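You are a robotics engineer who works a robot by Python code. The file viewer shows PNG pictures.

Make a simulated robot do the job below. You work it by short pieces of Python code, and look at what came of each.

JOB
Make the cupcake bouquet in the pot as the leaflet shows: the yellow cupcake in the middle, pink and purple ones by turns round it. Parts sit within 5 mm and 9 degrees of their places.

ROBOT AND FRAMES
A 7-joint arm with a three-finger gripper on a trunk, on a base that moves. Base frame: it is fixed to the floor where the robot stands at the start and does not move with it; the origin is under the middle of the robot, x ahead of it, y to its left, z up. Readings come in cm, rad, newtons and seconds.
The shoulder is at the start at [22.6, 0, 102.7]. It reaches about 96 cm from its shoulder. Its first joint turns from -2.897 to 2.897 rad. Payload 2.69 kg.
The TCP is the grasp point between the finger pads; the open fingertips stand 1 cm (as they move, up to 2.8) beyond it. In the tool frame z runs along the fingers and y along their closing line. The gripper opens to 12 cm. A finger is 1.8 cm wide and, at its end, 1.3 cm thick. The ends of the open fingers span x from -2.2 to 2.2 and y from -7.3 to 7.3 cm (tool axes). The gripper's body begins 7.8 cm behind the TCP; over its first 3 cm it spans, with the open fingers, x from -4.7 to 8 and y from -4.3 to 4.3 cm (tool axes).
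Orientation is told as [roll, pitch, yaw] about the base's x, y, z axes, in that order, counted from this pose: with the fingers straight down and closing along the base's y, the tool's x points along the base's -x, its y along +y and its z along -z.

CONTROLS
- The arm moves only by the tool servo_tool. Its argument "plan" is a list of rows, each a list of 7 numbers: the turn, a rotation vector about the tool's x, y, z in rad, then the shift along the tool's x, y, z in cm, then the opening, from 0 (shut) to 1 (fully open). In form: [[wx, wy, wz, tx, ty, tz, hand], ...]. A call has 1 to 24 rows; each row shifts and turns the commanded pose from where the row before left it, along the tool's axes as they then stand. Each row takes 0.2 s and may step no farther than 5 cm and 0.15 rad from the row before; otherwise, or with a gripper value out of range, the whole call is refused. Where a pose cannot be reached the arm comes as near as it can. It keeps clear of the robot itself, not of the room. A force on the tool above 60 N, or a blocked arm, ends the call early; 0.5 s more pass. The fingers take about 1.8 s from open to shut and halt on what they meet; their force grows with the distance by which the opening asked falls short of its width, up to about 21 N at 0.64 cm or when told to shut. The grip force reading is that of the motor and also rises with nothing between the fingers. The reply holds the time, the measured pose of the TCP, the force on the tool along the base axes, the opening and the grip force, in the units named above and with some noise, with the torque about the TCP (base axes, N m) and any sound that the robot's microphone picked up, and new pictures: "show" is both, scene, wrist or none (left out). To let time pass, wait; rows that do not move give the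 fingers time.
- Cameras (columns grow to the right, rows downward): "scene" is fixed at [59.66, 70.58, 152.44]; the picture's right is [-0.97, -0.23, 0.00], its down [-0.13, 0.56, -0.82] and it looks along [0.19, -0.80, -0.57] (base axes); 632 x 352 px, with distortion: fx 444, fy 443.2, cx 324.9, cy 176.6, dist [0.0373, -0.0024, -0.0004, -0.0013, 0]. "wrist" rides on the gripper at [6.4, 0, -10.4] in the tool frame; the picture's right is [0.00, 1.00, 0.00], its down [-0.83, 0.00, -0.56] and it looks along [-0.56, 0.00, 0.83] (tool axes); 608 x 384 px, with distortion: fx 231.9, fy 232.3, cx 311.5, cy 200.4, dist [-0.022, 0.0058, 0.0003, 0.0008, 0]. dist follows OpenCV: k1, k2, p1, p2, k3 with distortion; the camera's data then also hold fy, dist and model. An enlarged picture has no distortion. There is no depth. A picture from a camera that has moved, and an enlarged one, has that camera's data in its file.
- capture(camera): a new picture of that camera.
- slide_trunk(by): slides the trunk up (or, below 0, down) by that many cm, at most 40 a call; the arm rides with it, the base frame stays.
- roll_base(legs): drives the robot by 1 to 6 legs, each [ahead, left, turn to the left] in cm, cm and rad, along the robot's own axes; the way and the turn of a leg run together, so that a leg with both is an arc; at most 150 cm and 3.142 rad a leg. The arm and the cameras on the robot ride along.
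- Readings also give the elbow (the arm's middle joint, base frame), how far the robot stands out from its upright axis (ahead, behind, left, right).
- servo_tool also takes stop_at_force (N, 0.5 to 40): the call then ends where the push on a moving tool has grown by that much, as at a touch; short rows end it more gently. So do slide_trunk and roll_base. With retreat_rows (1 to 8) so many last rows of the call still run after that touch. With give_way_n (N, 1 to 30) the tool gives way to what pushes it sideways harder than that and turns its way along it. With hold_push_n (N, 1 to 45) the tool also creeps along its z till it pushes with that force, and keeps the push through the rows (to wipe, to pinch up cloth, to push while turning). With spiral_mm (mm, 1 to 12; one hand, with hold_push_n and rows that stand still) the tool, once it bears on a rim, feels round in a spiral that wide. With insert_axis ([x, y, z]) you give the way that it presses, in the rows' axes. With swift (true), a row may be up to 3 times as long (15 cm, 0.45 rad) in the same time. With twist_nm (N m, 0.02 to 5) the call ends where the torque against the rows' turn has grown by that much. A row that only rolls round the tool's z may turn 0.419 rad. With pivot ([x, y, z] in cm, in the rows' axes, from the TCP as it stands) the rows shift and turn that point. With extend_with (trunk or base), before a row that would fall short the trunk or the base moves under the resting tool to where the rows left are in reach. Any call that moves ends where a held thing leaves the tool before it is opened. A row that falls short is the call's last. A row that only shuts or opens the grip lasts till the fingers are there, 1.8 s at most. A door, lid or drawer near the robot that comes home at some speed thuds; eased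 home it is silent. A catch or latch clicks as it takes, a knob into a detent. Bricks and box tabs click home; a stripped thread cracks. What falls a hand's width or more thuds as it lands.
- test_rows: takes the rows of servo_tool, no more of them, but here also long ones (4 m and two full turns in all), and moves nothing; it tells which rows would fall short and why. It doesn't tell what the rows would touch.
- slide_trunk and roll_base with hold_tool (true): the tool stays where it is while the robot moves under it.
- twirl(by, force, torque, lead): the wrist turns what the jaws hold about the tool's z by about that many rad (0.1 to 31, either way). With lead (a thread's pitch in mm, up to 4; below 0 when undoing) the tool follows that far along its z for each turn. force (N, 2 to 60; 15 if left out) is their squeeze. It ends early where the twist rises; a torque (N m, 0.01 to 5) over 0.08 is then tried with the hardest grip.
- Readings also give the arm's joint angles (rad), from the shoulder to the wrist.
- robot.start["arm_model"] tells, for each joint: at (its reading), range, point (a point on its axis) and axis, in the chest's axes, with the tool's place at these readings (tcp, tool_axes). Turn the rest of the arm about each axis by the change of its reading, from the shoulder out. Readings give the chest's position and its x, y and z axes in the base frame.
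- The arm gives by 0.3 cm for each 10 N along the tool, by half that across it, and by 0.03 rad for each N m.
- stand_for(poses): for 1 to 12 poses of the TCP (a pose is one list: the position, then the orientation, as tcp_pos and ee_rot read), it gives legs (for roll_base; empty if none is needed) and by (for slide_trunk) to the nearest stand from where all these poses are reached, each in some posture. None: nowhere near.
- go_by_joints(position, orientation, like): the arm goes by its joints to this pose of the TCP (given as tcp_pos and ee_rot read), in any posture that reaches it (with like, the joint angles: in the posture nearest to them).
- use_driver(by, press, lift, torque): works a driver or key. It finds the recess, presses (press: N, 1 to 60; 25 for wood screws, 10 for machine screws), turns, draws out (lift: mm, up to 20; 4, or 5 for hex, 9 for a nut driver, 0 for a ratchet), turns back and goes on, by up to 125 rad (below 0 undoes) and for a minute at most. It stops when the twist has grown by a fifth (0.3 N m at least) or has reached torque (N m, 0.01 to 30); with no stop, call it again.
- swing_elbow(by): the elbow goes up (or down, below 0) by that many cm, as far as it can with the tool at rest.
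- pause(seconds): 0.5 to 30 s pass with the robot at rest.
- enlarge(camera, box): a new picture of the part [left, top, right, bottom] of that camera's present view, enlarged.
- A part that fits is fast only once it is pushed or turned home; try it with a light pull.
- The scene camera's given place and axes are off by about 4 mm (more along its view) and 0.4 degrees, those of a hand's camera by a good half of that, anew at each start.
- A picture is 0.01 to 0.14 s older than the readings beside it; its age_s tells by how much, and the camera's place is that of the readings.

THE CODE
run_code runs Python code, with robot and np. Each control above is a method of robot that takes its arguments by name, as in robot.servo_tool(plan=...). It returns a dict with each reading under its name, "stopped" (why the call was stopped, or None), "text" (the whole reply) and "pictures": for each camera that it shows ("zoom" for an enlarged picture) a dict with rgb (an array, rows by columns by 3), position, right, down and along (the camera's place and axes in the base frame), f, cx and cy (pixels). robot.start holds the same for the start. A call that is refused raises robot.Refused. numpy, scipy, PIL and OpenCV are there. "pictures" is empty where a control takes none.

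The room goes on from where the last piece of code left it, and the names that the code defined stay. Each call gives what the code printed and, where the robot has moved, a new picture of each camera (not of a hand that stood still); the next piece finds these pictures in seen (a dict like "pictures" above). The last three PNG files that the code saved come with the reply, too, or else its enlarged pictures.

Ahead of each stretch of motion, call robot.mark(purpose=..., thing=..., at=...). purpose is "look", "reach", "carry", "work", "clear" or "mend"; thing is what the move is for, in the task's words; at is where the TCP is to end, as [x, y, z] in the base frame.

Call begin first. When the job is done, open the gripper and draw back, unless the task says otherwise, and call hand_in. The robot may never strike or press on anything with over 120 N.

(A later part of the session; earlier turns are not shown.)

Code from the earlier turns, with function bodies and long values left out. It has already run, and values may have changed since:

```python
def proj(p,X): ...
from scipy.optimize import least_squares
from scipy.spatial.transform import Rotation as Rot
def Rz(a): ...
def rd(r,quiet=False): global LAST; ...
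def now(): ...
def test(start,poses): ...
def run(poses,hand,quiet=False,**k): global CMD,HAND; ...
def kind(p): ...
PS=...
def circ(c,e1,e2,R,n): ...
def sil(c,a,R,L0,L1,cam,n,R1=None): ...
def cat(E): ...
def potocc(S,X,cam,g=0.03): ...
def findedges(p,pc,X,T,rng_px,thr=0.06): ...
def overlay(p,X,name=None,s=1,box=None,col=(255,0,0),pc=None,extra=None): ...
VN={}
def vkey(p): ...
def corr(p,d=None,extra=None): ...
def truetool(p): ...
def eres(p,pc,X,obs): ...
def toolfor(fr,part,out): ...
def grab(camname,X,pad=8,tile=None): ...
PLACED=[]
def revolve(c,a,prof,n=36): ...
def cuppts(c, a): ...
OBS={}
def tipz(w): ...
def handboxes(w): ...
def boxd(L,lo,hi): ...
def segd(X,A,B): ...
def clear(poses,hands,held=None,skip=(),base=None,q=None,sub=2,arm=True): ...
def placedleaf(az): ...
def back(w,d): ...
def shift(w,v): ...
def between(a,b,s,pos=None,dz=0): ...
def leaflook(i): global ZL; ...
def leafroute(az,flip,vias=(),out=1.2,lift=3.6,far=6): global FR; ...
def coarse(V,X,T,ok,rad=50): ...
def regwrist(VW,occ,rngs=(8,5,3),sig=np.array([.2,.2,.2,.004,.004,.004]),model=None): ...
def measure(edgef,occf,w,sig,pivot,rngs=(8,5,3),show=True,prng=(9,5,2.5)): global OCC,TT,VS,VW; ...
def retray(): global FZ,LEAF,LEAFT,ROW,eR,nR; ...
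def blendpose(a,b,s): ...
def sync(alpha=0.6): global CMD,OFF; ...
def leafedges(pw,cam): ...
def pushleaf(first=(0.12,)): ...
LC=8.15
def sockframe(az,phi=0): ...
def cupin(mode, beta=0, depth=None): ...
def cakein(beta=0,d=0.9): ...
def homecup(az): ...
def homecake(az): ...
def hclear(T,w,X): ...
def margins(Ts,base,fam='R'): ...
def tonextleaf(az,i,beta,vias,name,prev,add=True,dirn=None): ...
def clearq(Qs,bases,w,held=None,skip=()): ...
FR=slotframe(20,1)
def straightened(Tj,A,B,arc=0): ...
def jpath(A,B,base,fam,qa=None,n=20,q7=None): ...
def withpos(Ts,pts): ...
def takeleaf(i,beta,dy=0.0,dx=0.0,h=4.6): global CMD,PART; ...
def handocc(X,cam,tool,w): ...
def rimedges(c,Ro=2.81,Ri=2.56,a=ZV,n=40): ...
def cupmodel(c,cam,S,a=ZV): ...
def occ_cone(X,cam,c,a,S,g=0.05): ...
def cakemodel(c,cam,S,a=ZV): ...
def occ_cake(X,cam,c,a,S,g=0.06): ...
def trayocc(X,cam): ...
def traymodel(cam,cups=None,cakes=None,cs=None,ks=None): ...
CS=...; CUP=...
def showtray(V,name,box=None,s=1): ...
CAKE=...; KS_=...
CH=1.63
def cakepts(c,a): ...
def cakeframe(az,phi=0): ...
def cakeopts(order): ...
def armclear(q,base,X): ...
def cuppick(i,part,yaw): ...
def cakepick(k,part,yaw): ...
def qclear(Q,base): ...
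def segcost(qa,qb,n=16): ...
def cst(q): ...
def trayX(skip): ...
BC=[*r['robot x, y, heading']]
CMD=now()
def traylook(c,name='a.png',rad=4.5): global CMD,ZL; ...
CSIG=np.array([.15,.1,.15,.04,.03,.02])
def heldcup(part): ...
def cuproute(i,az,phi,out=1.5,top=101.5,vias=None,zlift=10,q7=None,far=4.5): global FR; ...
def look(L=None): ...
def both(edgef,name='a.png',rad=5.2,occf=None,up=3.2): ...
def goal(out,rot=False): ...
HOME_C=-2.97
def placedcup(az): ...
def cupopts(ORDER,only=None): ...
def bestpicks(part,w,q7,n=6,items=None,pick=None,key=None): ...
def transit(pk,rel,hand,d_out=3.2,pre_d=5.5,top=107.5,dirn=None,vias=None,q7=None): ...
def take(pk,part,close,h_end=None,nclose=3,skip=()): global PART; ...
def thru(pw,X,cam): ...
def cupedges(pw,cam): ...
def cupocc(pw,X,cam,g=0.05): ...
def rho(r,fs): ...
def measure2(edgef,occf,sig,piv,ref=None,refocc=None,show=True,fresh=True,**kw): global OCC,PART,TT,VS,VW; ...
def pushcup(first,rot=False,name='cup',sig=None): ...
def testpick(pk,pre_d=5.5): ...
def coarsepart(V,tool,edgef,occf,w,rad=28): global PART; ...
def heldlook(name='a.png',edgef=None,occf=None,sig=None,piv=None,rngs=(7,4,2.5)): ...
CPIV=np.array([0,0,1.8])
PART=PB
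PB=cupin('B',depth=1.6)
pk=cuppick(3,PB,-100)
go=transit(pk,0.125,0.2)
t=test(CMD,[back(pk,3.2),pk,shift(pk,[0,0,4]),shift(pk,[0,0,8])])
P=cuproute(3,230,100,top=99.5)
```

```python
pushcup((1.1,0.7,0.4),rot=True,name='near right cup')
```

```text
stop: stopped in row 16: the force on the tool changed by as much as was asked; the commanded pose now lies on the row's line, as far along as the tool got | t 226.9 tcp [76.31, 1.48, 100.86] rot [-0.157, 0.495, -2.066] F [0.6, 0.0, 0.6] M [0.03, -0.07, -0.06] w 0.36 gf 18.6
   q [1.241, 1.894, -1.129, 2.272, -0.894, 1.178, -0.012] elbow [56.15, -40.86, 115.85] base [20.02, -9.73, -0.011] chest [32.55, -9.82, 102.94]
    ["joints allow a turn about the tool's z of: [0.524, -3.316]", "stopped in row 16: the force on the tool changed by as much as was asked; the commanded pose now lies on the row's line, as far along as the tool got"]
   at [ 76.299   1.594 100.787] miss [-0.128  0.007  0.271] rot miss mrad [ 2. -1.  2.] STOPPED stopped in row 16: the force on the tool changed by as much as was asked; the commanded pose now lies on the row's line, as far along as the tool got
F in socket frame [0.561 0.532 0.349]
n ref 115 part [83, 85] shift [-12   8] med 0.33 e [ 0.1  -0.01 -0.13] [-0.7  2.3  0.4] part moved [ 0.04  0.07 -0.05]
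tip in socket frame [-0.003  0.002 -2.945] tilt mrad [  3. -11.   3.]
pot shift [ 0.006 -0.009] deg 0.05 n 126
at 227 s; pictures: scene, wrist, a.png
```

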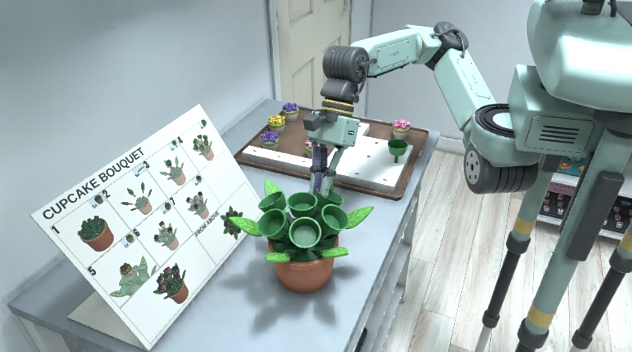

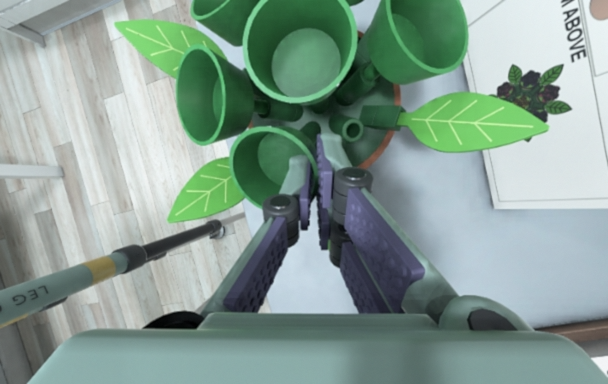

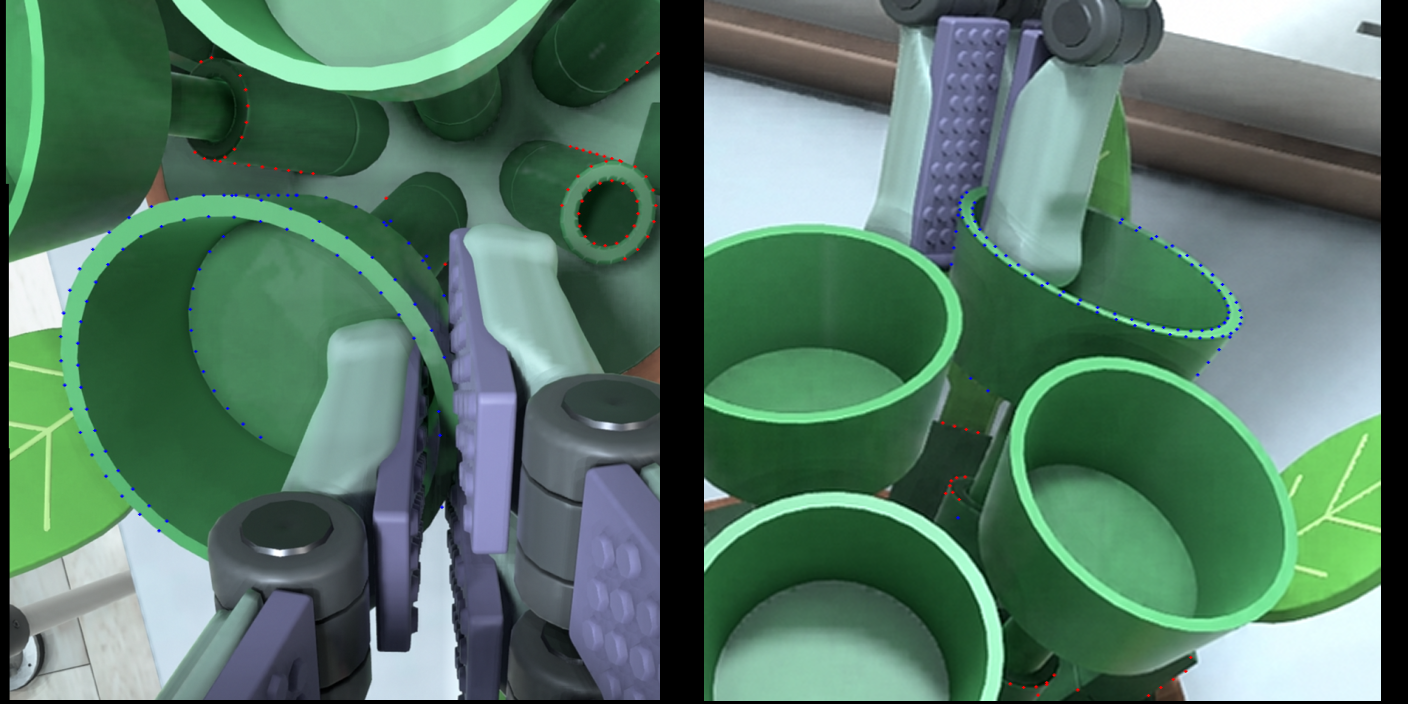

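```python
placedcup(230)
ks=[k for k in OBS if k[0:2] in('L@','C@')]
for p in range(-55,60,5):
    T=toolfor(sockframe(290,p),PB,HOME_C);d={k:hclear(T,1.5,OBS[k]) for k in ks};d=sorted(d.items(),key=lambda z:z[1])[:3]
    m,Q=margins([T],BC);print(p,[(k,round(v,2)) for k,v in d],m.round(2),Q[0,6].round(1))
pk=cuppick(0,PB,-115)
go=transit(pk,0.125,0.2,top=105)
```

```text
-55 [('C@230', 0.67), ('L@260', 0.68), ('C@None', 3.24)] [0.41] 1.8
-50 [('L@260', 0.78), ('C@230', 0.95), ('C@None', 3.31)] [0.43] 1.7
-45 [('L@260', 0.85), ('C@230', 1.23), ('C@None', 3.38)] [0.44] 1.5
-40 [('L@260', 0.88), ('C@230', 1.52), ('L@320', 3.31)] [0.46] 1.4
-35 [('L@260', 0.88), ('C@230', 1.83), ('L@320', 3.0)] [0.49] 1.3
-30 [('L@260', 0.84), ('C@230', 2.14), ('L@320', 2.69)] [0.51] 1.2
-25 [('L@260', 0.77), ('L@320', 2.39), ('C@230', 2.46)] [0.53] 1.1
-20 [('L@260', 0.67), ('L@320', 2.11), ('C@230', 2.77)] [0.55] 1.0
-15 [('L@260', 0.54), ('L@320', 1.85), ('C@230', 2.83)] [0.53] 0.9
-10 [('L@260', 0.42), ('L@320', 1.56), ('C@230', 2.86)] [0.52] 0.8
-5 [('L@260', 0.56), ('L@320', 1.25), ('C@230', 2.91)] [0.51] 0.7
0 [('L@260', 0.9), ('L@320', 0.91), ('C@350', 2.96)] [0.49] 0.6
5 [('L@320', 0.55), ('L@260', 1.25), ('C@350', 2.91)] [0.48] 0.5
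10 [('L@320', 0.32), ('L@260', 1.57), ('C@350', 2.86)] [0.46] 0.5
15 [('L@320', 0.45), ('L@260', 1.86), ('C@350', 2.83)] [0.45] 0.4
20 [('L@320', 0.57), ('L@260', 2.13), ('C@350', 2.77)] [0.43] 0.3
25 [('L@320', 0.67), ('L@260', 2.4), ('C@350', 2.46)] [0.42] 0.2
30 [('L@320', 0.75), ('C@350', 2.14), ('L@260', 2.69)] [0.4] 0.1
35 [('L@320', 0.79), ('C@350', 1.83), ('L@260', 3.0)] [0.39] -0.0
40 [('L@320', 0.8), ('C@350', 1.52), ('L@260', 3.3)] [0.38] -0.1
45 [('L@320', 0.78), ('C@350', 1.23), ('C@None', 3.38)] [0.36] -0.2
50 [('L@320', 0.72), ('C@350', 0.96), ('C@None', 3.31)] [0.35] -0.3
55 [('L@320', 0.64), ('C@350', 0.68), ('C@None', 3.25)] [0.34] -0.4
14 every row is in reach
  ik err 0.0 margin 0.27 q end [ 2.17  1.74 -1.19  2.1  -0.98  1.69  0.47] elbow zmin 110.0
  clear {'hand': {('C@230'): (0.41, 0), ('C@None'): (2.16, 0), ('L@260'): (2.45, 0), ('C@170'): (3.85, 0)}, 'part': {}, 'arm': {}}
at 227 s; pictures: scene, wrist
```

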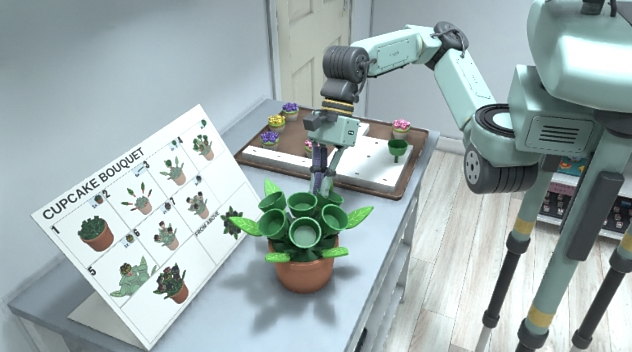

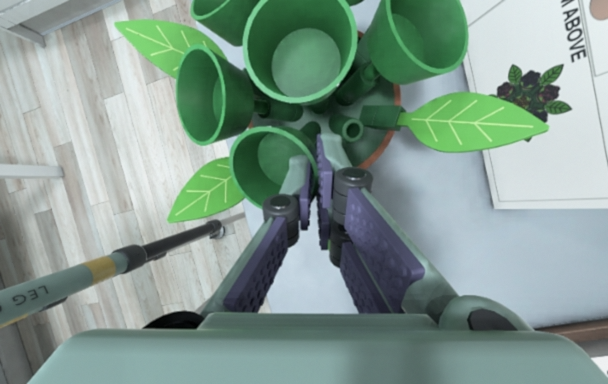

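```python
go('near right cup','last cup')
traylook(CUP[0])
```

```text
at [ 75.974  -0.012 103.73 ] miss [-0.189 -0.006  0.049] rot miss mrad [ 2. -2. -1.] 
stop: None | t 231.5 tcp [61.96, -38.93, 96.79] rot [-0.265, -0.006, 2.706] F [0.2, 0.2, 0.2] M [-0.01, 0.0, 0.01] w 2.4 gf 0.2
   q [2.087, 1.529, -1.079, 2.103, -1.093, 1.883, 0.578] elbow [27.25, -42.72, 103.37] base [20.02, -9.73, -0.011] chest [32.61, -9.84, 103.29]
    ["joints allow a turn about the tool's z of: [0.0, -3.491]"]
   at [ 62.151 -38.837  96.806] miss [-0.157  0.053 -0.08 ] rot miss mrad [ 4.  5. -2.] 
wrist reg shift [-10  -3] q 0.236 n 91 med 0.36 e [ 0.174 -0.04   0.078] [-2.7 -2.2 -0.9]
true [ 62.064 -38.932  96.701] cmd-true [0.244 0.041 0.186] centre in tool [ 0.252 -2.67   7.168]
at 232 s; pictures: scene, wrist, a.png
```

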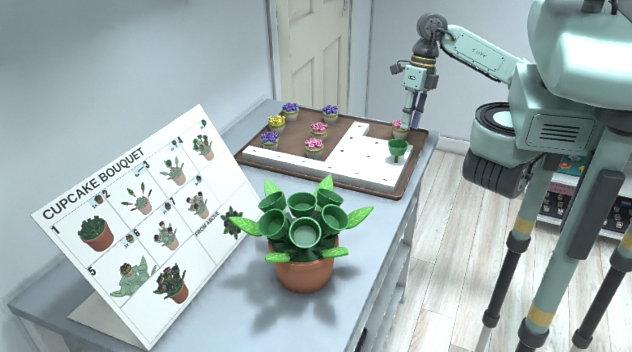

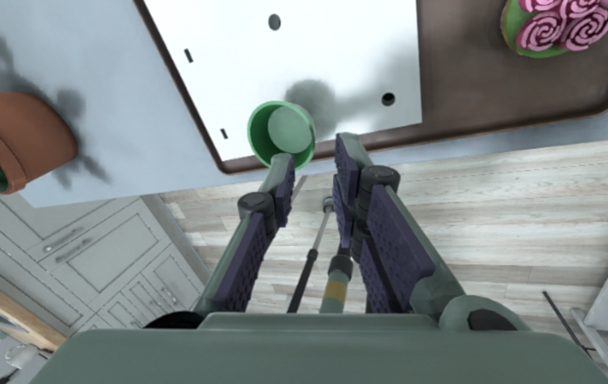

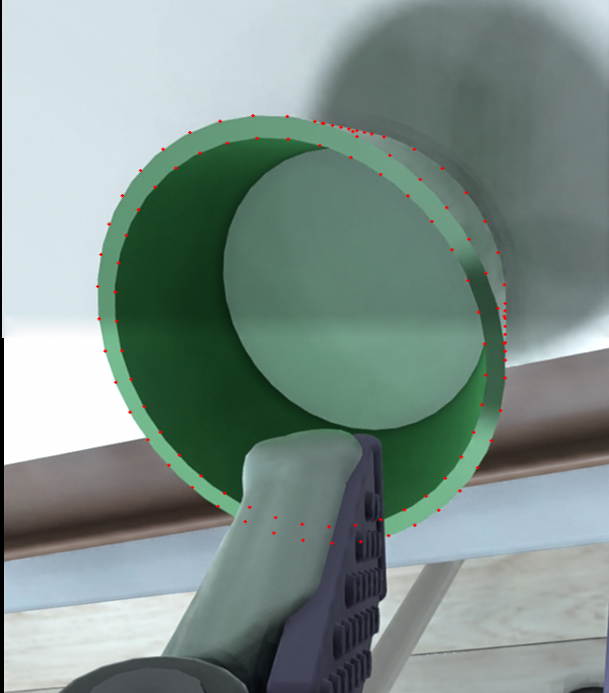

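```python
t=test(CMD,[back(pk,3.2),pk,shift(pk,[0,0,4]),shift(pk,[0,0,8])]);print(t);assert t.startswith('every')
r=take(pk,PB,0,0.13,skip=['cup0'])
heldlook()
sync();P=cuproute(0,290,-36,top=100.5)
print([ (p+R@PART[0]).round(1).tolist() for p,R in P])
```

```text
every row is in reach
  clear {'hand': {('foam'): (3.73, 3)}, 'part': {}, 'arm': {}}
stop: None | t 233.8 tcp [62.93, -37.73, 91.73] rot [-0.261, 0.004, 2.705] F [-0.6, 0.2, 0.3] M [0.0, -0.02, 0.0] w 0.38 gf 18.8
   q [2.084, 1.426, -1.155, 2.187, -1.215, 1.85, 0.606] elbow [27.49, -42.4, 99.17] base [20.03, -9.73, -0.011] chest [32.54, -9.86, 103.21]
    ['mean force: [-0.03, 0.03, -0.19]', "joints allow a turn about the tool's z of: [0.0, -3.665]"]
   at [ 62.994 -37.689  91.783] miss [ 0.077 -0.105  0.204] rot miss mrad [-7. -0. -0.] 
coarse [ 0 -1]
part fit n [81] med 0.48 dx [-0.029 -0.013  0.09 ] mrad [ 11. -14.   1.]
part in tool [-0.127 -0.472  9.759] [ 0.013 -0.252 -0.968]
17 every row is in reach
  ik err 0.0 margin 0.15 q end [ 1.23  1.8  -1.2   2.   -0.68  1.31  1.16] elbow zmin 103.0
  clear {'hand': {('C@230'): (3.71, 13), ('L@260'): (3.79, 13), ('L@320'): (5.24, 13), ('C@350'): (5.57, 13)}, 'part': {('pot'): (1.54, 13), ('L@260'): (1.6, 10), ('foam'): (1.89, 0), ('C@350'): (2.74, 12)}, 'arm': {}}
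[[64.1, -34.9, 82.9], [64.1, -34.9, 83.9], [64.1, -34.9, 85.1], [64.1, -34.9, 86.5], [64.1, -34.9, 89.3], [65.1, -32.6, 92.8], [66.7, -29.1, 95.1], [68.4, -25.3, 96.9], [70.1, -21.5, 98.3], [71.8, -17.6, 99.4], [73.6, -13.7, 100.1], [75.3, -9.8, 100.5], [77.0, -5.9, 100.4], [78.7, -2.1, 100.0], [80.5, 1.5, 99.5], [80.6, 3.5, 97.8], [80.3, 3.9, 96.5]]
at 234 s; pictures: scene, wrist, a.png
```

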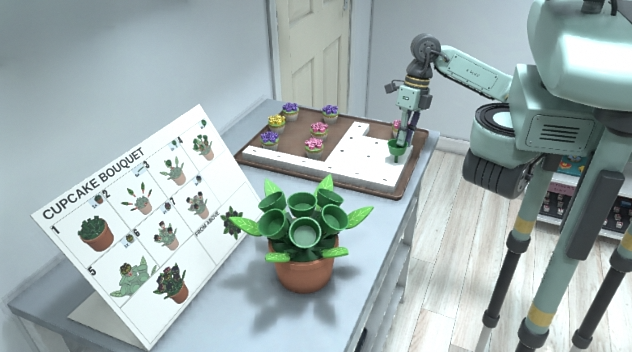

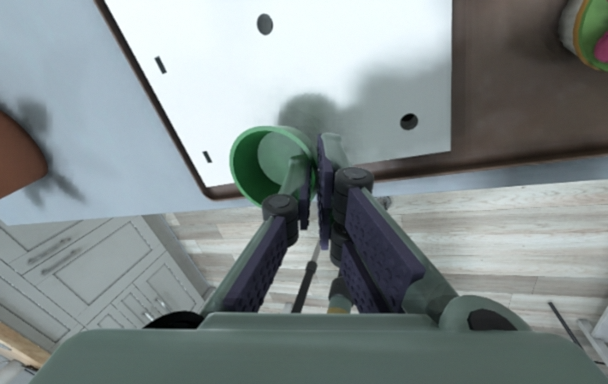

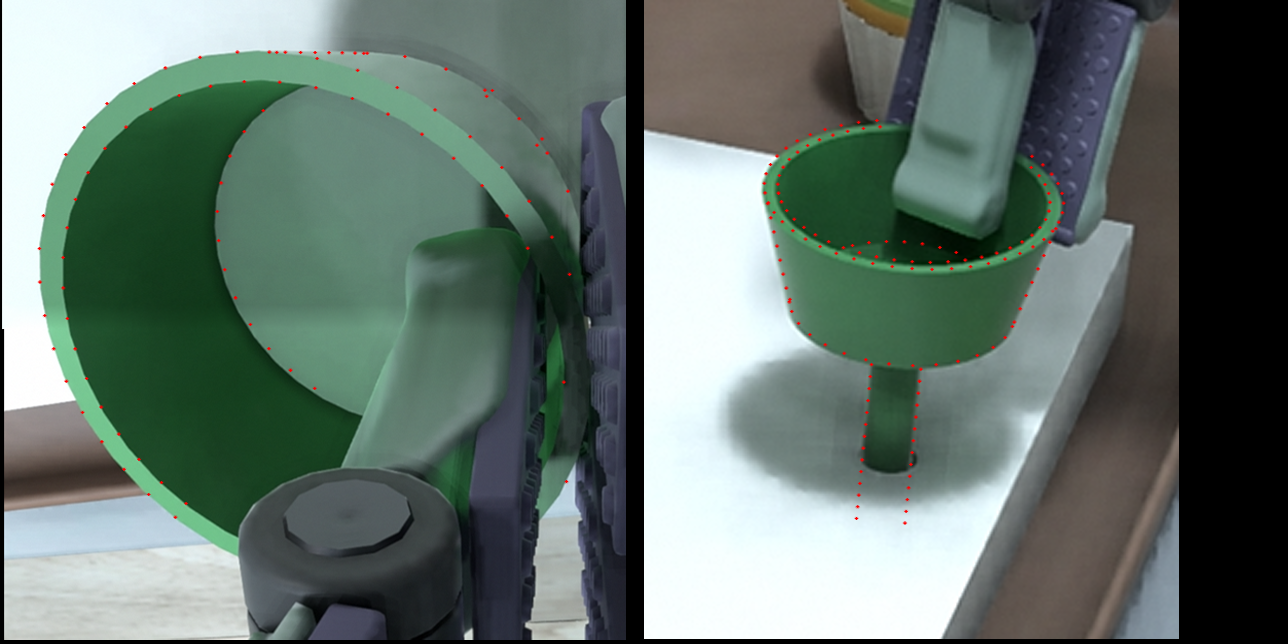

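```python
t0=CMD[0]+CMD[1]@PART[0]
P=cuproute(0,290,-36,vias=[t0+[1.5,2.6,10.8],np.array([79.5,-9.5,101.5])])
print([ (p+R@PART[0]).round(1).tolist() for p,R in P])
```

```text
17 every row is in reach
  ik err 0.0 margin 0.15 q end [ 1.22  1.78 -1.19  2.   -0.7   1.32  1.17] elbow zmin 103.0
  clear {'hand': {('C@230'): (3.71, 13), ('L@260'): (3.79, 13), ('L@320'): (5.24, 13), ('C@350'): (5.57, 13)}, 'part': {('pot'): (1.54, 13), ('foam'): (1.93, 0), ('C@350'): (2.8, 12), ('C@230'): (2.86, 13)}, 'arm': {}}
[[64.1, -34.9, 82.9], [64.1, -34.9, 83.9], [64.1, -34.9, 85.1], [64.1, -34.9, 86.5], [64.1, -34.9, 89.5], [65.5, -32.6, 92.9], [67.6, -29.3, 95.3], [70.1, -26.1, 97.2], [72.6, -22.7, 98.7], [75.1, -19.3, 99.9], [77.3, -15.6, 100.9], [79.0, -11.5, 101.4], [79.9, -7.1, 101.4], [80.5, -2.9, 100.7], [80.8, 1.3, 99.7], [80.6, 3.4, 97.8], [80.3, 3.9, 96.5]]
at 234 s; pictures: scene, wrist
```

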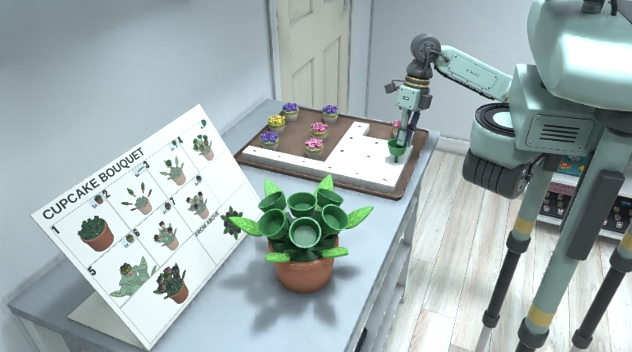

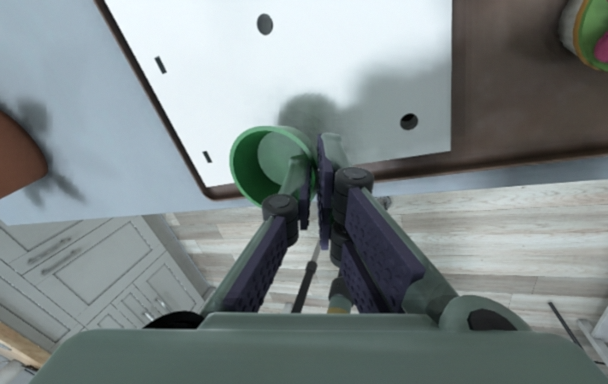

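```python
robot.mark(purpose='carry',thing='last cup to the right socket',at=list(map(float,toolfor(FR,PART,HOME_C)[0])))
r=run(P,0)
heldlook(rngs=(12,8,4,2.5))
measure2(cupedges,cupocc,CSIG*0.7,CPIV,rad=6.5)
```

```text
stop: None | t 237.6 tcp [80.71, -2.5, 103.68] rot [-0.658, -0.263, 2.915] F [0.7, 0.8, 0.4] M [-0.01, -0.01, 0.02] w 0.37 gf 18.9
   q [1.251, 1.85, -1.225, 2.007, -0.642, 1.278, 1.121] elbow [56.17, -41.71, 113.85] base [20.02, -9.73, -0.011] chest [32.53, -9.74, 102.8]
    ["joints allow a turn about the tool's z of: [0.698, -4.538]"]
   at [ 80.804  -2.451 103.678] miss [-0.087  0.34   0.061] rot miss mrad [-2. -3.  0.] 
coarse [  8 -11]
part fit n [86] med 0.39 dx [-0.118 -0.079  0.236] mrad [-4. 13. 13.]
part in tool [-0.047 -0.441 10.058] [ 0.004 -0.255 -0.967]
n ref 115 part [85, 129] shift [2 6] med 0.39 e [ 0.04 -0.   -0.04] [ 1.4 -1.4 -1.4] part moved [-0.02  0.01 -0.  ]
tip in socket frame [-0.304 -0.023  1.109] tilt mrad [ 12.  -4. -14.]
at 238 s; pictures: scene, wrist, a.png
```

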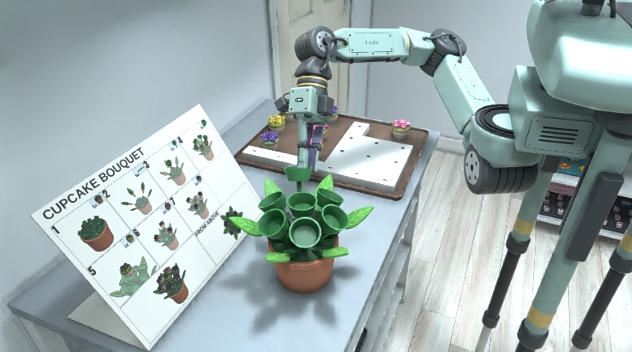

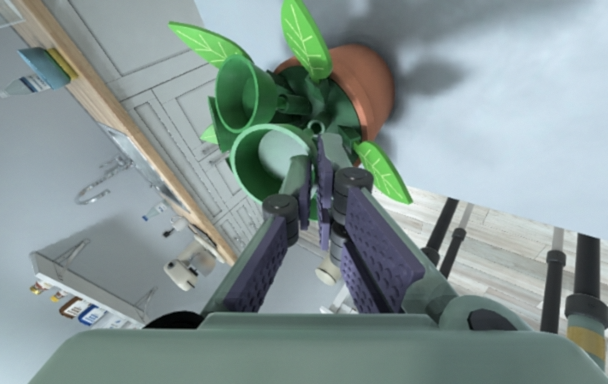

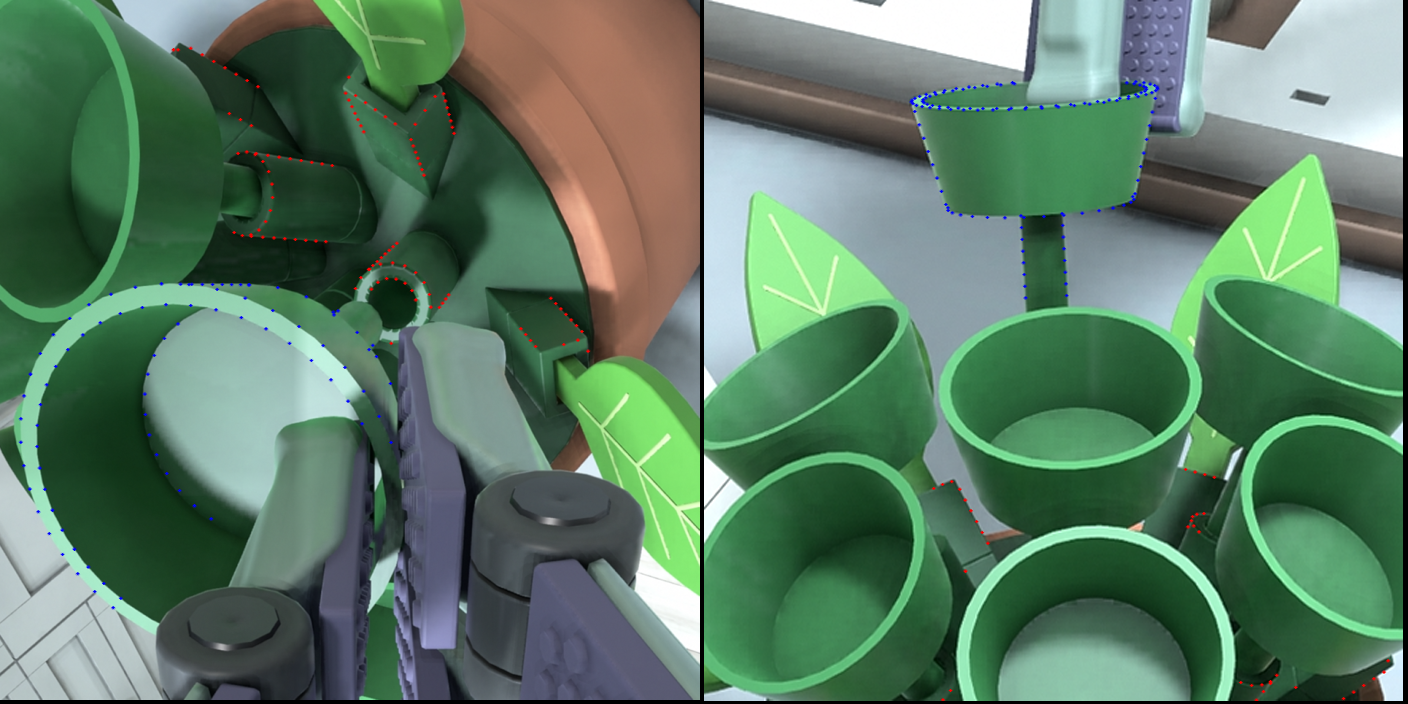

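```python
pushcup((0.9,0.62,0.38),rot=True,name='last cup')
```

```text
stop: stopped in row 18: the force on the tool changed by as much as was asked; the commanded pose now lies on the row's line, as far along as the tool got | t 241.8 tcp [80.23, -1.2, 99.81] rot [-0.662, -0.274, 2.925] F [-1.5, 0.6, 0.5] M [0.03, -0.01, 0.09] w 0.37 gf 18.1
   q [1.241, 1.813, -1.297, 2.075, -0.693, 1.203, 1.121] elbow [56.43, -41.84, 112.17] base [20.03, -9.73, -0.011] chest [32.53, -9.74, 102.8]
    ["joints allow a turn about the tool's z of: [0.873, -4.538]", "stopped in row 18: the force on the tool changed by as much as was asked; the commanded pose now lies on the row's line, as far along as the tool got"]
   at [80.262 -1.07  99.848] miss [0.071 0.073 0.357] rot miss mrad [-2. -1.  7.] STOPPED stopped in row 18: the force on the tool changed by as much as was asked; the commanded pose now lies on the row's line, as far along as the tool got
F in socket frame [-0.254 -1.671 -0.066]
n ref 64 part [84, 89] shift [-3  6] med 0.42 e [ 0.08 -0.01 -0.02] [1.7 1.1 1.9] part moved [-0.05 -0.23 -0.01]
tip in socket frame [-0.025  0.023 -2.944] tilt mrad [-10.  23. -10.]
pot shift [ 0.011 -0.01 ] deg 0.03 n 127
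at 242 s; pictures: scene, wrist, a.png
```

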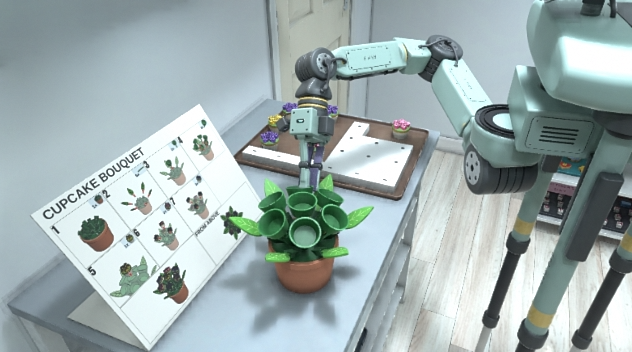

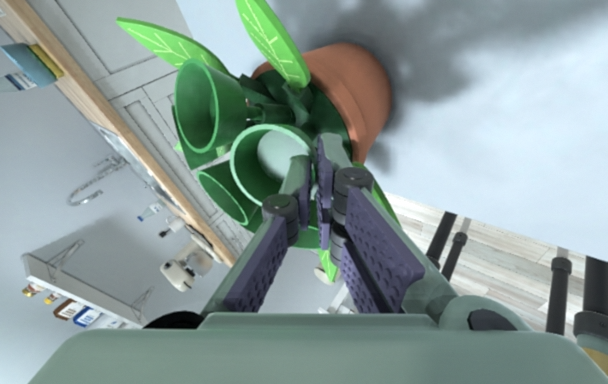

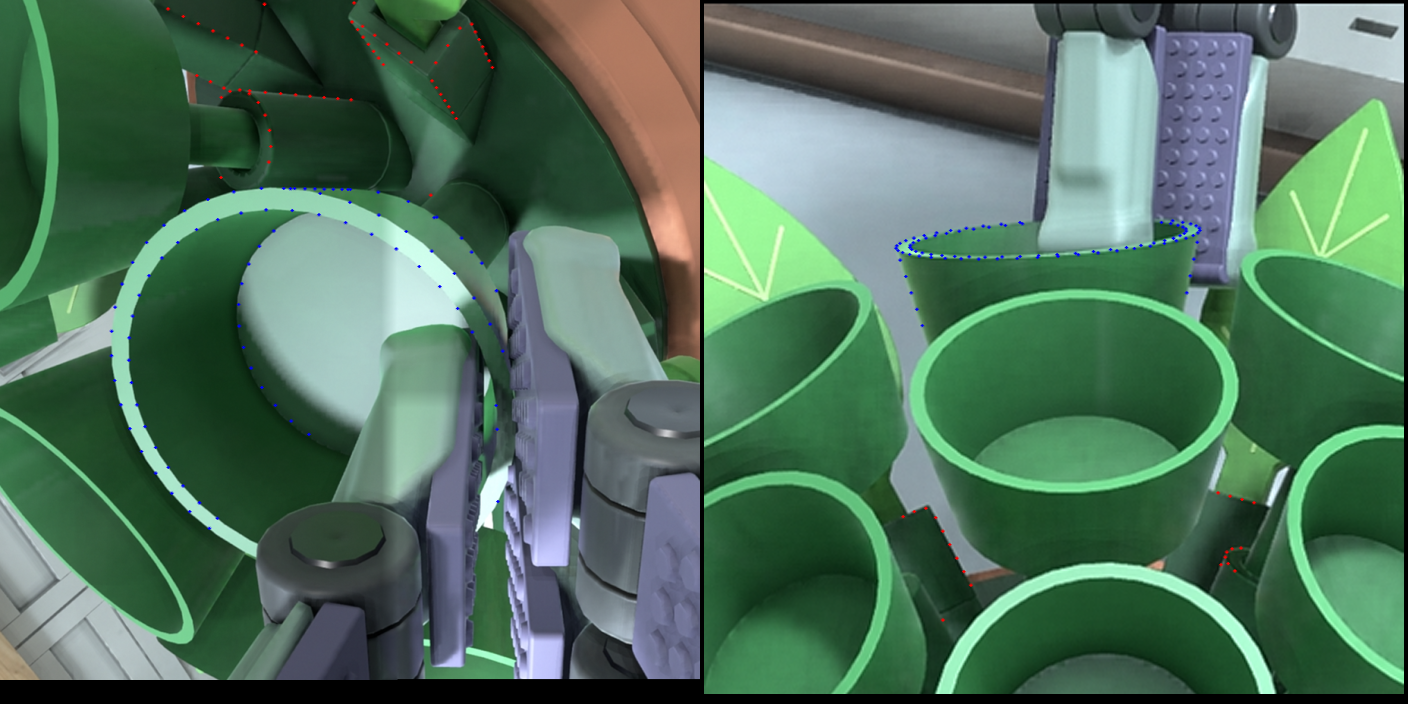

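```python
placedcup(290)
print(KS_,CH)
```

```text
{'R1': np.float64(2.690069461376631), 'F': np.float64(0.2468228965826203), 'R2': np.float64(2.5634600752864913), 'D2': np.float64(0.8529611577833298), 'R3': np.float64(1.8085006622098894), 'H': np.float64(3.8298833240599706)} 1.63
at 242 s; pictures: none, as the robot has not moved
```

```python
AZS=[None,350,50,110,170,230,290]
CT={az:np.zeros(3) for az in AZS}      # tilt outward, tilt tangential, axial shift
for az in AZS[1:]: CT[az][0]=0.03
def cuppose(az,x=None,phi=0):
    x=CT[az] if x is None else x;c,R=sockframe(az,0);pv=c+R[:,2]*(-1.4);R2=R@Rot.from_rotvec([-x[1],x[0],0]).as_matrix()
    return pv+R2[:,2]*(HOME_C+1.4+x[2]),R2@Rz(np.radians(phi))
INCUP={}    # az -> cake pose (frosting-top centre, axis)
def cupsocc(X,cam,own=None,g=0.05):
    o=np.zeros(len(X),bool)
    for az in AZS: o|=cupocc(cuppose(az),X,cam,g if az==own else -0.08)
    for az,(c,a) in INCUP.items(): o|=occ_cake(X,cam,c,a,KS_,-0.08)
    return o
def fitcups(views,azs=AZS,rngs=(9,5,3),extra=None,name='a.png',sig=np.array([.03,.03,.04])):
    w=LAST['grip_width'];tool=truetool(views[0]) if kind(views[0])=='w' else now()
    for az in azs:
        x=CT[az].copy();x0=np.array([0 if az is None else 0.03,0,0])
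        for rg in rngs:
            CT[az]=x;obs=[]
            for V in views:
                pc=corr(V);c=pc['position'];X,T,v=cupedges(cuppose(az),c);uv,nv,ok=findedges(V,pc,X,T,rg,0.1)
                ok&=~cupsocc(X,c,az)&~potocc(PS,X,c,-0.03)&~handocc(X,c,tool,w)
                if extra: ok&=~extra(X,c)
                obs.append((uv,nv,ok))
            f=lambda x:np.r_[np.concatenate([rho(eres(V,corr(V),cupedges(cuppose(az,x),corr(V)['position'])[0],ob),max(.8,rg/3.5)) for V,ob in zip(views,obs)]),(x-x0)/sig]
            s=least_squares(f,x,x_scale=sig);x=s.x
        CT[az]=x;print(az,'n',[int(o[2].sum()) for o in obs],'tilt deg',np.degrees(x[:2]).round(1),'dz',x[2].round(2),'med',np.median(np.abs(s.fun[:-3])).round(2))
    if name:
        V=views[-1];c=corr(V)['position'];XX=[]
        for az in AZS:
            X=cupedges(cuppose(az),c)[0];XX.append(X[~cupsocc(X,c,az)&~handocc(X,c,tool,w)])
        h,w_=V['rgb'].shape[:2];overlay(V,np.vstack(XX),name,min(1.6,1100/w_),[0,0,w_,h])
Xall=np.vstack([OBS[k] for k in OBS if k[:2]=='C@'])
VS=grab('scene',Xall,4)
fitcups([VS])
```

```text
None n [134] tilt deg [-0.3  0.1] dz 0.02 med 0.22
350 n [115] tilt deg [1.9 0. ] dz 0.03 med 0.12
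50 n [143] tilt deg [1.9 0.3] dz 0.05 med 0.17
110 n [144] tilt deg [ 2.1 -0.1] dz 0.08 med 0.29
170 n [142] tilt deg [1.8 0.3] dz 0.05 med 0.22
230 n [114] tilt deg [2.1 0.1] dz 0.03 med 0.16
290 n [89] tilt deg [ 1.3 -0.1] dz 0.02 med 0.46
at 242 s; pictures: a.png
```

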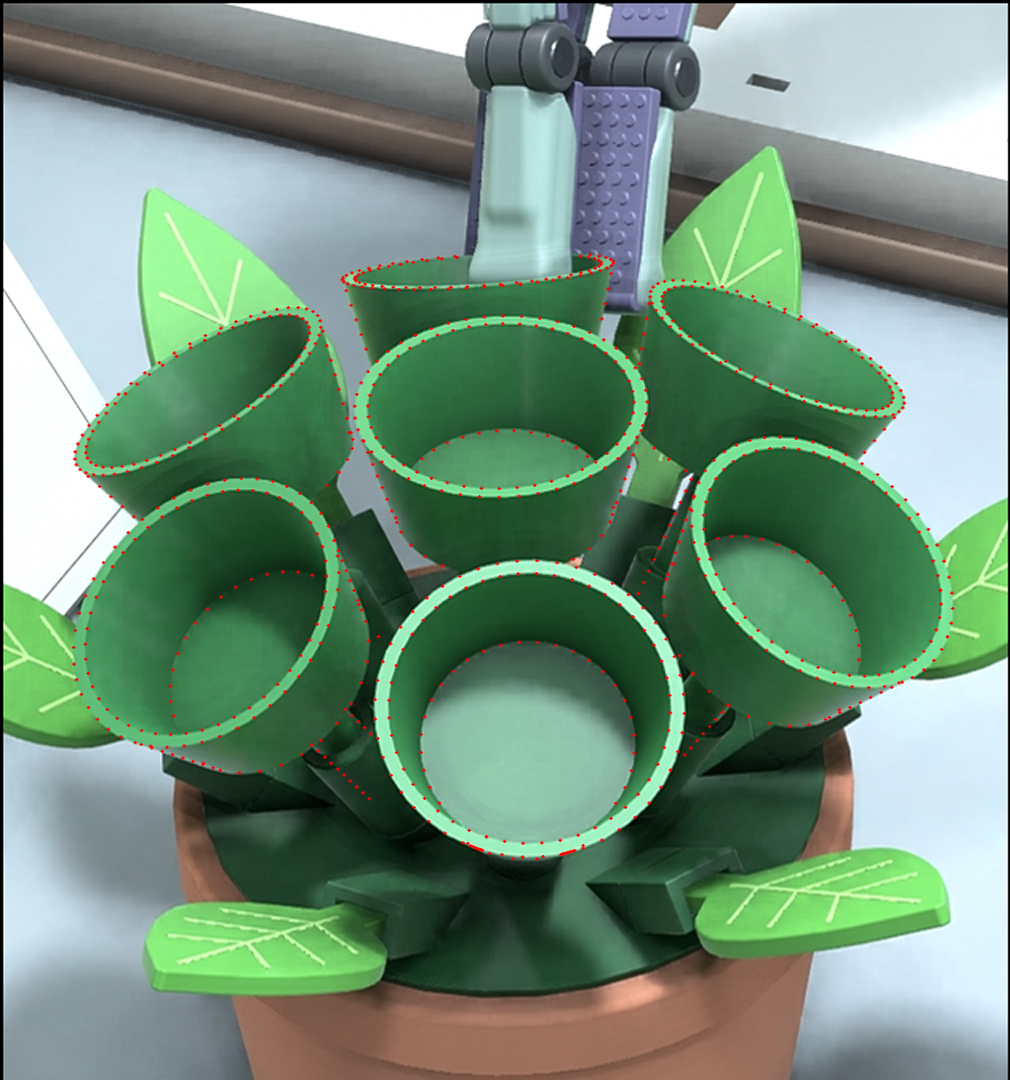

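```python
CT[290][:]=[0.035,0,0.04]
def cakeframe(az,phi=0):
    p,R=cuppose(az,None,phi);return p+R[:,2]*(LC+CH),R
def homecup(az):
    p,R=cuppose(az);return cuppts(p+R[:,2]*LC,R[:,2])
def homecake(az):
    p,R=cakeframe(az);return cakepts(p,R[:,2])
for az in AZS: OBS['C@%s'%az]=homecup(az)
print([ (az,cakeframe(az)[0].round(2).tolist()) for az in AZS], np.degrees(np.arccos(cakeframe(50)[1][2,2])))
XL=np.vstack([OBS[k] for k in OBS if k[:2]=='L@'])
def opts(az,others,w=6.0,betas=(-35,-25,-12,0,12,25,35),step=10,d=0.9):
    X=np.vstack([XL]+[homecup(a) for a in AZS if a!=az]+[homecake(a) for a in others]);Xo=homecup(az);o=[]
    for beta in betas:
        pt=cakein(beta,d)
        for phi in range(-180,180,step):
            T=toolfor(cakeframe(az,phi),pt,0);c=hclear(T,w,X)
            if c>0.15:o.append((beta,phi,c,hclear(T,5.3,Xo),T,toolfor(cakeframe(az,phi),pt,4)))
    m,Q=margins([x[4] for x in o]+[x[5] for x in o],BC);m=m.reshape(2,-1).min(0)
    return [(x[0],x[1],round(x[2],2),round(x[3],2),round(float(mm),2),round(float(q[6]),1)) for x,mm,q in zip(o,m,Q) if mm>0.08 and abs(q[6])<2.8]
OP={}
for az in AZS:
    OP[az]=opts(az,[] if az is None else [None] if az in(350,110,230) else [None,350,110,230])
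    best=sorted(OP[az],key=lambda x:-(min(x[2],1.0)+1.5*min(x[4],0.35)-abs(x[0])*0.004))[:12]
    print(az,len(OP[az]),best)
```

```text
[(None, [78.58, 8.41, 103.03]), (350, [86.09, 7.1, 101.07]), (50, [83.46, 14.24, 101.09]), (110, [76.02, 15.56, 101.1]), (170, [71.16, 9.66, 101.1]), (230, [73.76, 2.56, 101.06]), (290, [81.23, 1.27, 101.07])] 29.89929861226115
None 128 [(12, -10, 0.93, 0.43, 0.25, 0.1), (12, -20, 0.9, 0.43, 0.25, 0.2), (-12, 120, 0.95, 0.43, 0.21, -2.1), (0, -160, 1.09, 0.73, 0.14, 2.7), (0, -150, 1.12, 0.73, 0.14, 2.5), (0, -140, 1.12, 0.73, 0.14, 2.3), (0, -130, 1.12, 0.73, 0.14, 2.2), (0, -120, 1.12, 0.73, 0.14, 2.0), (0, -110, 1.12, 0.73, 0.14, 1.8), (0, -100, 1.12, 0.73, 0.14, 1.6), (0, -90, 1.11, 0.73, 0.14, 1.5), (0, -80, 1.08, 0.73, 0.14, 1.3)]
350 67 [(35, -40, 1.02, -0.05, 0.41, 0.6), (35, -30, 1.22, -0.1, 0.44, 0.4), (25, -30, 1.33, 0.08, 0.31, 0.3), (25, -40, 1.22, 0.08, 0.3, 0.5), (25, -20, 0.97, 0.04, 0.31, 0.2), (35, -20, 0.92, -0.09, 0.45, 0.2), (-25, 130, 0.91, 0.05, 0.28, -2.4), (25, -50, 0.91, 0.04, 0.28, 0.7), (35, 20, 0.9, -0.05, 0.3, -0.6), (35, 30, 1.11, -0.1, 0.23, -0.8), (12, -40, 1.29, 0.44, 0.15, 0.4), (12, -30, 1.28, 0.43, 0.15, 0.3)]
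50 16 [(35, -30, 0.93, -0.07, 0.13, -0.6), (35, -40, 0.58, -0.07, 0.18, -0.4), (35, -50, 0.49, -0.1, 0.21, -0.2), (35, -60, 0.41, -0.07, 0.23, -0.0), (-35, 140, 0.48, -0.1, 0.18, 2.7), (35, -70, 0.39, -0.07, 0.24, 0.2), (25, -50, 0.54, 0.06, 0.1, -0.2), (-35, 70, 0.46, -0.06, 0.15, -2.2), (25, -60, 0.46, 0.1, 0.12, -0.1), (-35, 60, 0.47, -0.09, 0.11, -2.1), (25, -70, 0.4, 0.06, 0.13, 0.1), (25, -80, 0.3, 0.06, 0.12, 0.3)]
110 22 [(-35, 40, 1.03, -0.08, 0.17, -2.5), (-35, 30, 1.24, -0.05, 0.14, -2.3), (-25, 40, 1.25, 0.04, 0.1, -2.5), (-25, 50, 0.93, 0.08, 0.12, -2.7), (25, -130, 0.93, 0.09, 0.12, 0.5), (-35, 20, 0.92, -0.11, 0.09, -2.1), (-35, 50, 0.73, -0.11, 0.2, -2.7), (35, -130, 0.6, -0.05, 0.2, 0.5), (35, -70, 0.65, -0.05, 0.15, -0.7), (25, -140, 0.64, 0.04, 0.1, 0.7), (35, -60, 0.66, -0.11, 0.1, -0.9), (25, -120, 0.57, 0.07, 0.13, 0.3)]
170 40 [(-35, 30, 1.02, -0.05, 0.11, 2.8), (-25, 40, 0.72, 0.05, 0.18, 2.7), (-25, 50, 0.62, 0.07, 0.23, 2.5), (-25, 60, 0.56, 0.09, 0.27, 2.4), (25, -130, 0.62, 0.08, 0.23, -0.6), (25, -120, 0.56, 0.08, 0.27, -0.8), (-35, 40, 0.71, -0.08, 0.19, 2.6), (-35, 60, 0.5, -0.05, 0.33, 2.3), (-35, 50, 0.59, -0.11, 0.26, 2.4), (35, -130, 0.59, -0.05, 0.26, -0.7), (-12, 50, 0.58, 0.43, 0.18, 2.7), (-35, 70, 0.49, -0.08, 0.3, 2.1)]
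230 131 [(-25, 30, 1.3, 0.1, 0.39, 1.4), (-25, 40, 1.22, 0.06, 0.38, 1.2), (-35, 30, 1.18, -0.09, 0.37, 1.3), (-12, 50, 1.14, 0.43, 0.26, 1.2), (-12, 60, 1.0, 0.43, 0.26, 1.1), (12, -130, 1.14, 0.43, 0.26, -1.9), (-35, 40, 1.01, -0.06, 0.32, 1.2), (-25, 20, 0.91, 0.05, 0.37, 1.5), (-25, 50, 0.92, 0.05, 0.34, 1.1), (-12, 30, 1.22, 0.43, 0.25, 1.5), (-12, 40, 1.3, 0.44, 0.25, 1.4), (12, -120, 0.98, 0.43, 0.26, -2.1)]
290 186 [(0, -30, 1.1, 0.73, 0.36, 1.3), (0, 30, 1.11, 0.73, 0.36, 0.2), (12, -30, 1.04, 0.43, 0.42, 1.4), (12, 30, 1.17, 0.43, 0.5, 0.3), (25, -30, 1.01, 0.07, 0.35, 1.5), (25, 30, 1.13, 0.07, 0.38, 0.3), (0, -20, 0.85, 0.73, 0.36, 1.1), (-12, -30, 1.19, 0.43, 0.28, 1.2), (0, 20, 0.84, 0.73, 0.36, 0.4), (25, -20, 0.97, 0.04, 0.33, 1.4), (12, -20, 0.87, 0.43, 0.44, 1.2), (12, 20, 0.87, 0.43, 0.5, 0.5)]
at 242 s; pictures: none, as the robot has not moved
```

```python
def cakeedges(pw,cam): return cakemodel(pw[0],cam,KS_,pw[1][:,2])
def cakeocc(pw,X,cam,g=0.06): return occ_cake(X,cam,pw[0],pw[1][:,2],KS_,g)
KSIG=np.array([.15,.08,.15,.02,.04,.001]);KPIV=np.array([0,0,1.8])
def heldcake(part): return cakepts(part[0],part[1][:,2])[::2]
def cupsref(cam):
    E=[]
    for az in AZS:
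        p,R=cuppose(az);a=R[:,2];c=p+a*LC
        E+=[circ(c,R[:,0],R[:,1],CS['Ro'],48),circ(c,R[:,0],R[:,1],CS['Ri'],48)]+sil(c,a,CS['Ro']-0.03,0.1,CS['H'],cam,8,CS['Rb'])
    return cat(E)
def cupsrefocc(X,cam):
    o=np.zeros(len(X),bool)
    for az in AZS:o|=cupocc(cuppose(az),X,cam,0.06)
    for az,(c,a) in INCUP.items(): o|=occ_cake(X,cam,c,a,KS_,-0.1)
    return o
PLACED[:]=[g for g in PLACED][:-7]+[lambda X,cam:cupsocc(X,cam)]
print(len(PLACED))
for b in(-12,0,12,25):
    print(b,[x[1:] for x in OP[None] if x[0]==b and -0.6<x[5]<1.8][:12])
    bestpicks(cakein(b,0.85),7.4,0.8,n=6,items=['Y'],pick=cakepick,key=lambda k:k)
```

```text
7
-12 [(-110, 0.78, 0.43, 0.14, 1.7), (-100, 0.69, 0.43, 0.12, 1.5), (-90, 0.71, 0.43, 0.1, 1.4)]
(item,yaw,margin,clear,q7,q1) [('Y', 120, 0.35, 2.7, 2.4, 1.0), ('Y', 110, 0.37, 2.3, 2.6, 1.0), ('Y', 130, 0.32, 2.9, 2.2, 1.0), ('Y', 140, 0.16, 3.3, 2.0, 0.9), ('Y', 10, 0.31, 5.7, -1.8, 0.9), ('Y', -10, 0.28, 5.7, -1.5, 0.8)]
0 [(-100, 1.12, 0.73, 0.14, 1.6), (-90, 1.11, 0.73, 0.14, 1.5), (-80, 1.08, 0.73, 0.14, 1.3), (-70, 1.08, 0.73, 0.14, 1.1), (-60, 1.08, 0.73, 0.14, 0.9), (-50, 1.11, 0.73, 0.14, 0.8), (-40, 1.13, 0.73, 0.14, 0.6), (-30, 1.11, 0.73, 0.14, 0.4), (-20, 1.09, 0.73, 0.14, 0.2), (-10, 1.09, 0.73, 0.14, 0.1), (0, 1.09, 0.73, 0.14, -0.1), (10, 1.12, 0.73, 0.14, -0.3)]
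(item,yaw,margin,clear,q7,q1) []
12 [(-100, 0.66, 0.43, 0.13, 1.7), (-90, 0.75, 0.44, 0.15, 1.5), (-80, 0.9, 0.43, 0.17, 1.4), (-70, 0.93, 0.43, 0.19, 1.2), (-60, 0.8, 0.44, 0.21, 1.0), (-50, 0.69, 0.43, 0.22, 0.8), (-40, 0.68, 0.43, 0.23, 0.6), (-30, 0.78, 0.44, 0.24, 0.4), (-20, 0.9, 0.43, 0.25, 0.2), (-10, 0.93, 0.43, 0.25, 0.1), (0, 0.82, 0.44, 0.26, -0.1), (10, 0.71, 0.43, 0.25, -0.3)]
(item,yaw,margin,clear,q7,q1) [('Y', -140, 0.34, 2.2, 0.9, 1.0), ('Y', -130, 0.35, 1.8, 0.7, 1.0), ('Y', -120, 0.36, 1.6, 0.5, 1.1), ('Y', -150, 0.33, 2.9, 1.0, 1.0), ('Y', -110, 0.36, 1.8, 0.3, 1.1), ('Y', -100, 0.37, 1.9, 0.1, 1.1)]
25 [(-90, 0.47, 0.07, 0.15, 1.6), (-80, 0.71, 0.09, 0.19, 1.5), (-70, 0.56, 0.05, 0.23, 1.3), (-60, 0.26, 0.07, 0.27, 1.1), (-50, 0.2, 0.09, 0.3, 0.9), (-40, 0.24, 0.05, 0.33, 0.7), (-30, 0.51, 0.07, 0.36, 0.4), (-20, 0.73, 0.09, 0.37, 0.2), (-10, 0.57, 0.05, 0.38, 0.0), (0, 0.28, 0.07, 0.38, -0.2), (10, 0.22, 0.09, 0.38, -0.4)]
(item,yaw,margin,clear,q7,q1) [('Y', -130, 0.4, 1.8, 0.9, 1.2), ('Y', -120, 0.42, 1.8, 0.7, 1.2), ('Y', -110, 0.44, 1.9, 0.5, 1.2), ('Y', -140, 0.38, 2.2, 1.1, 1.1), ('Y', -100, 0.45, 1.9, 0.2, 1.3), ('Y', -150, 0.36, 2.9, 1.2, 1.1)]
at 242 s; pictures: none, as the robot has not moved
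```

```python
def cakelook(k,name='a.png',rad=4.6):
    global ZL,CMD
    c=CAKE[k];t=now();ZL=grab('wrist',OBS[k],pad=14)
    w=LAST['grip_width'];VN.pop(vkey(ZL),None);t=truetool(ZL);vis=cakemodel(c,corr(ZL)['position'],KS_)[2]
    occ=lambda X,cam:trayocc(X,cam)|handocc(X,cam,t,w)|~vis
    regwrist(ZL,occ,sig=np.array([.25,.25,.15,.002,.002,.002]),model=lambda cam:cakemodel(c,cam,KS_)[:2])
    t=truetool(ZL);pc=corr(ZL);cc=proj(pc,c)[0];rp=rad*pc['f']/((c-pc['position'])@pc['along']);h,w_=ZL['rgb'].shape[:2]
    X=cakemodel(c,pc['position'],KS_)[0];overlay(ZL,X[~occ(X,pc['position'])],name,min(1.4,400/rp),[max(0,cc[0]-rp),max(0,cc[1]-rp),min(w_,cc[0]+rp),min(h,cc[1]+rp)])
    print('true',t[0],'cmd-true',CMD[0]-t[0],'centre in tool',t[1].T@(c-t[0]));CMD=t
PK=cakein(12,0.85);pk=cakepick('Y',PK,-142)
go=transit(pk,0.125,0.62,top=103,pre_d=6)
```

```text
15 every row is in reach
  ik err 0.0 margin 0.28 q end [ 1.02  1.83 -1.6   1.01 -1.49  1.55  0.89] elbow zmin 112.0
  clear {'hand': {('C@290'): (0.56, 0), ('L@260'): (1.23, 0), ('C@230'): (2.34, 0), ('L@320'): (3.91, 0)}, 'part': {}, 'arm': {}}
at 242 s; pictures: scene, wrist
```

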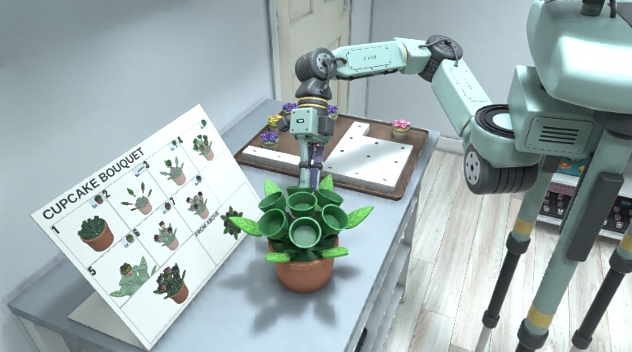

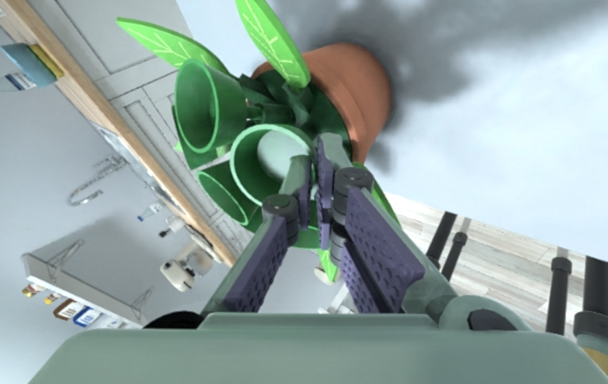

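```python
go('last cup','yellow cupcake')
cakelook('Y')
```

```text
at [ 80.572  -3.195 102.241] miss [0.057 0.024 0.027] rot miss mrad [ 3. -3. -0.] 
stop: None | t 246.5 tcp [101.81, -45.97, 93.88] rot [0.001, 0.209, 2.231] F [-1.3, 0.2, 0.1] M [0.0, -0.01, 0.0] w 7.4 gf 0.0
   q [1.03, 1.874, -1.674, 1.018, -1.422, 1.513, 0.888] elbow [63.17, -37.79, 113.09] base [20.02, -9.73, -0.011] chest [32.52, -9.75, 102.76]
    ["joints allow a turn about the tool's z of: [2.094, -3.84]"]
   at [101.808 -45.949  93.854] miss [-0.267 -0.17   0.   ] rot miss mrad [-2.  1. -7.] 
wrist reg shift [  9 -40] q 0.25 n 23 med 0.53 e [-0.116  0.434  0.113] [-0.8 -0.2 -0.1]
true [101.623 -45.518  93.912] cmd-true [ 0.452 -0.261 -0.058] centre in tool [ 0.458 -0.221  7.908]
at 246 s; pictures: scene, wrist, a.png
```

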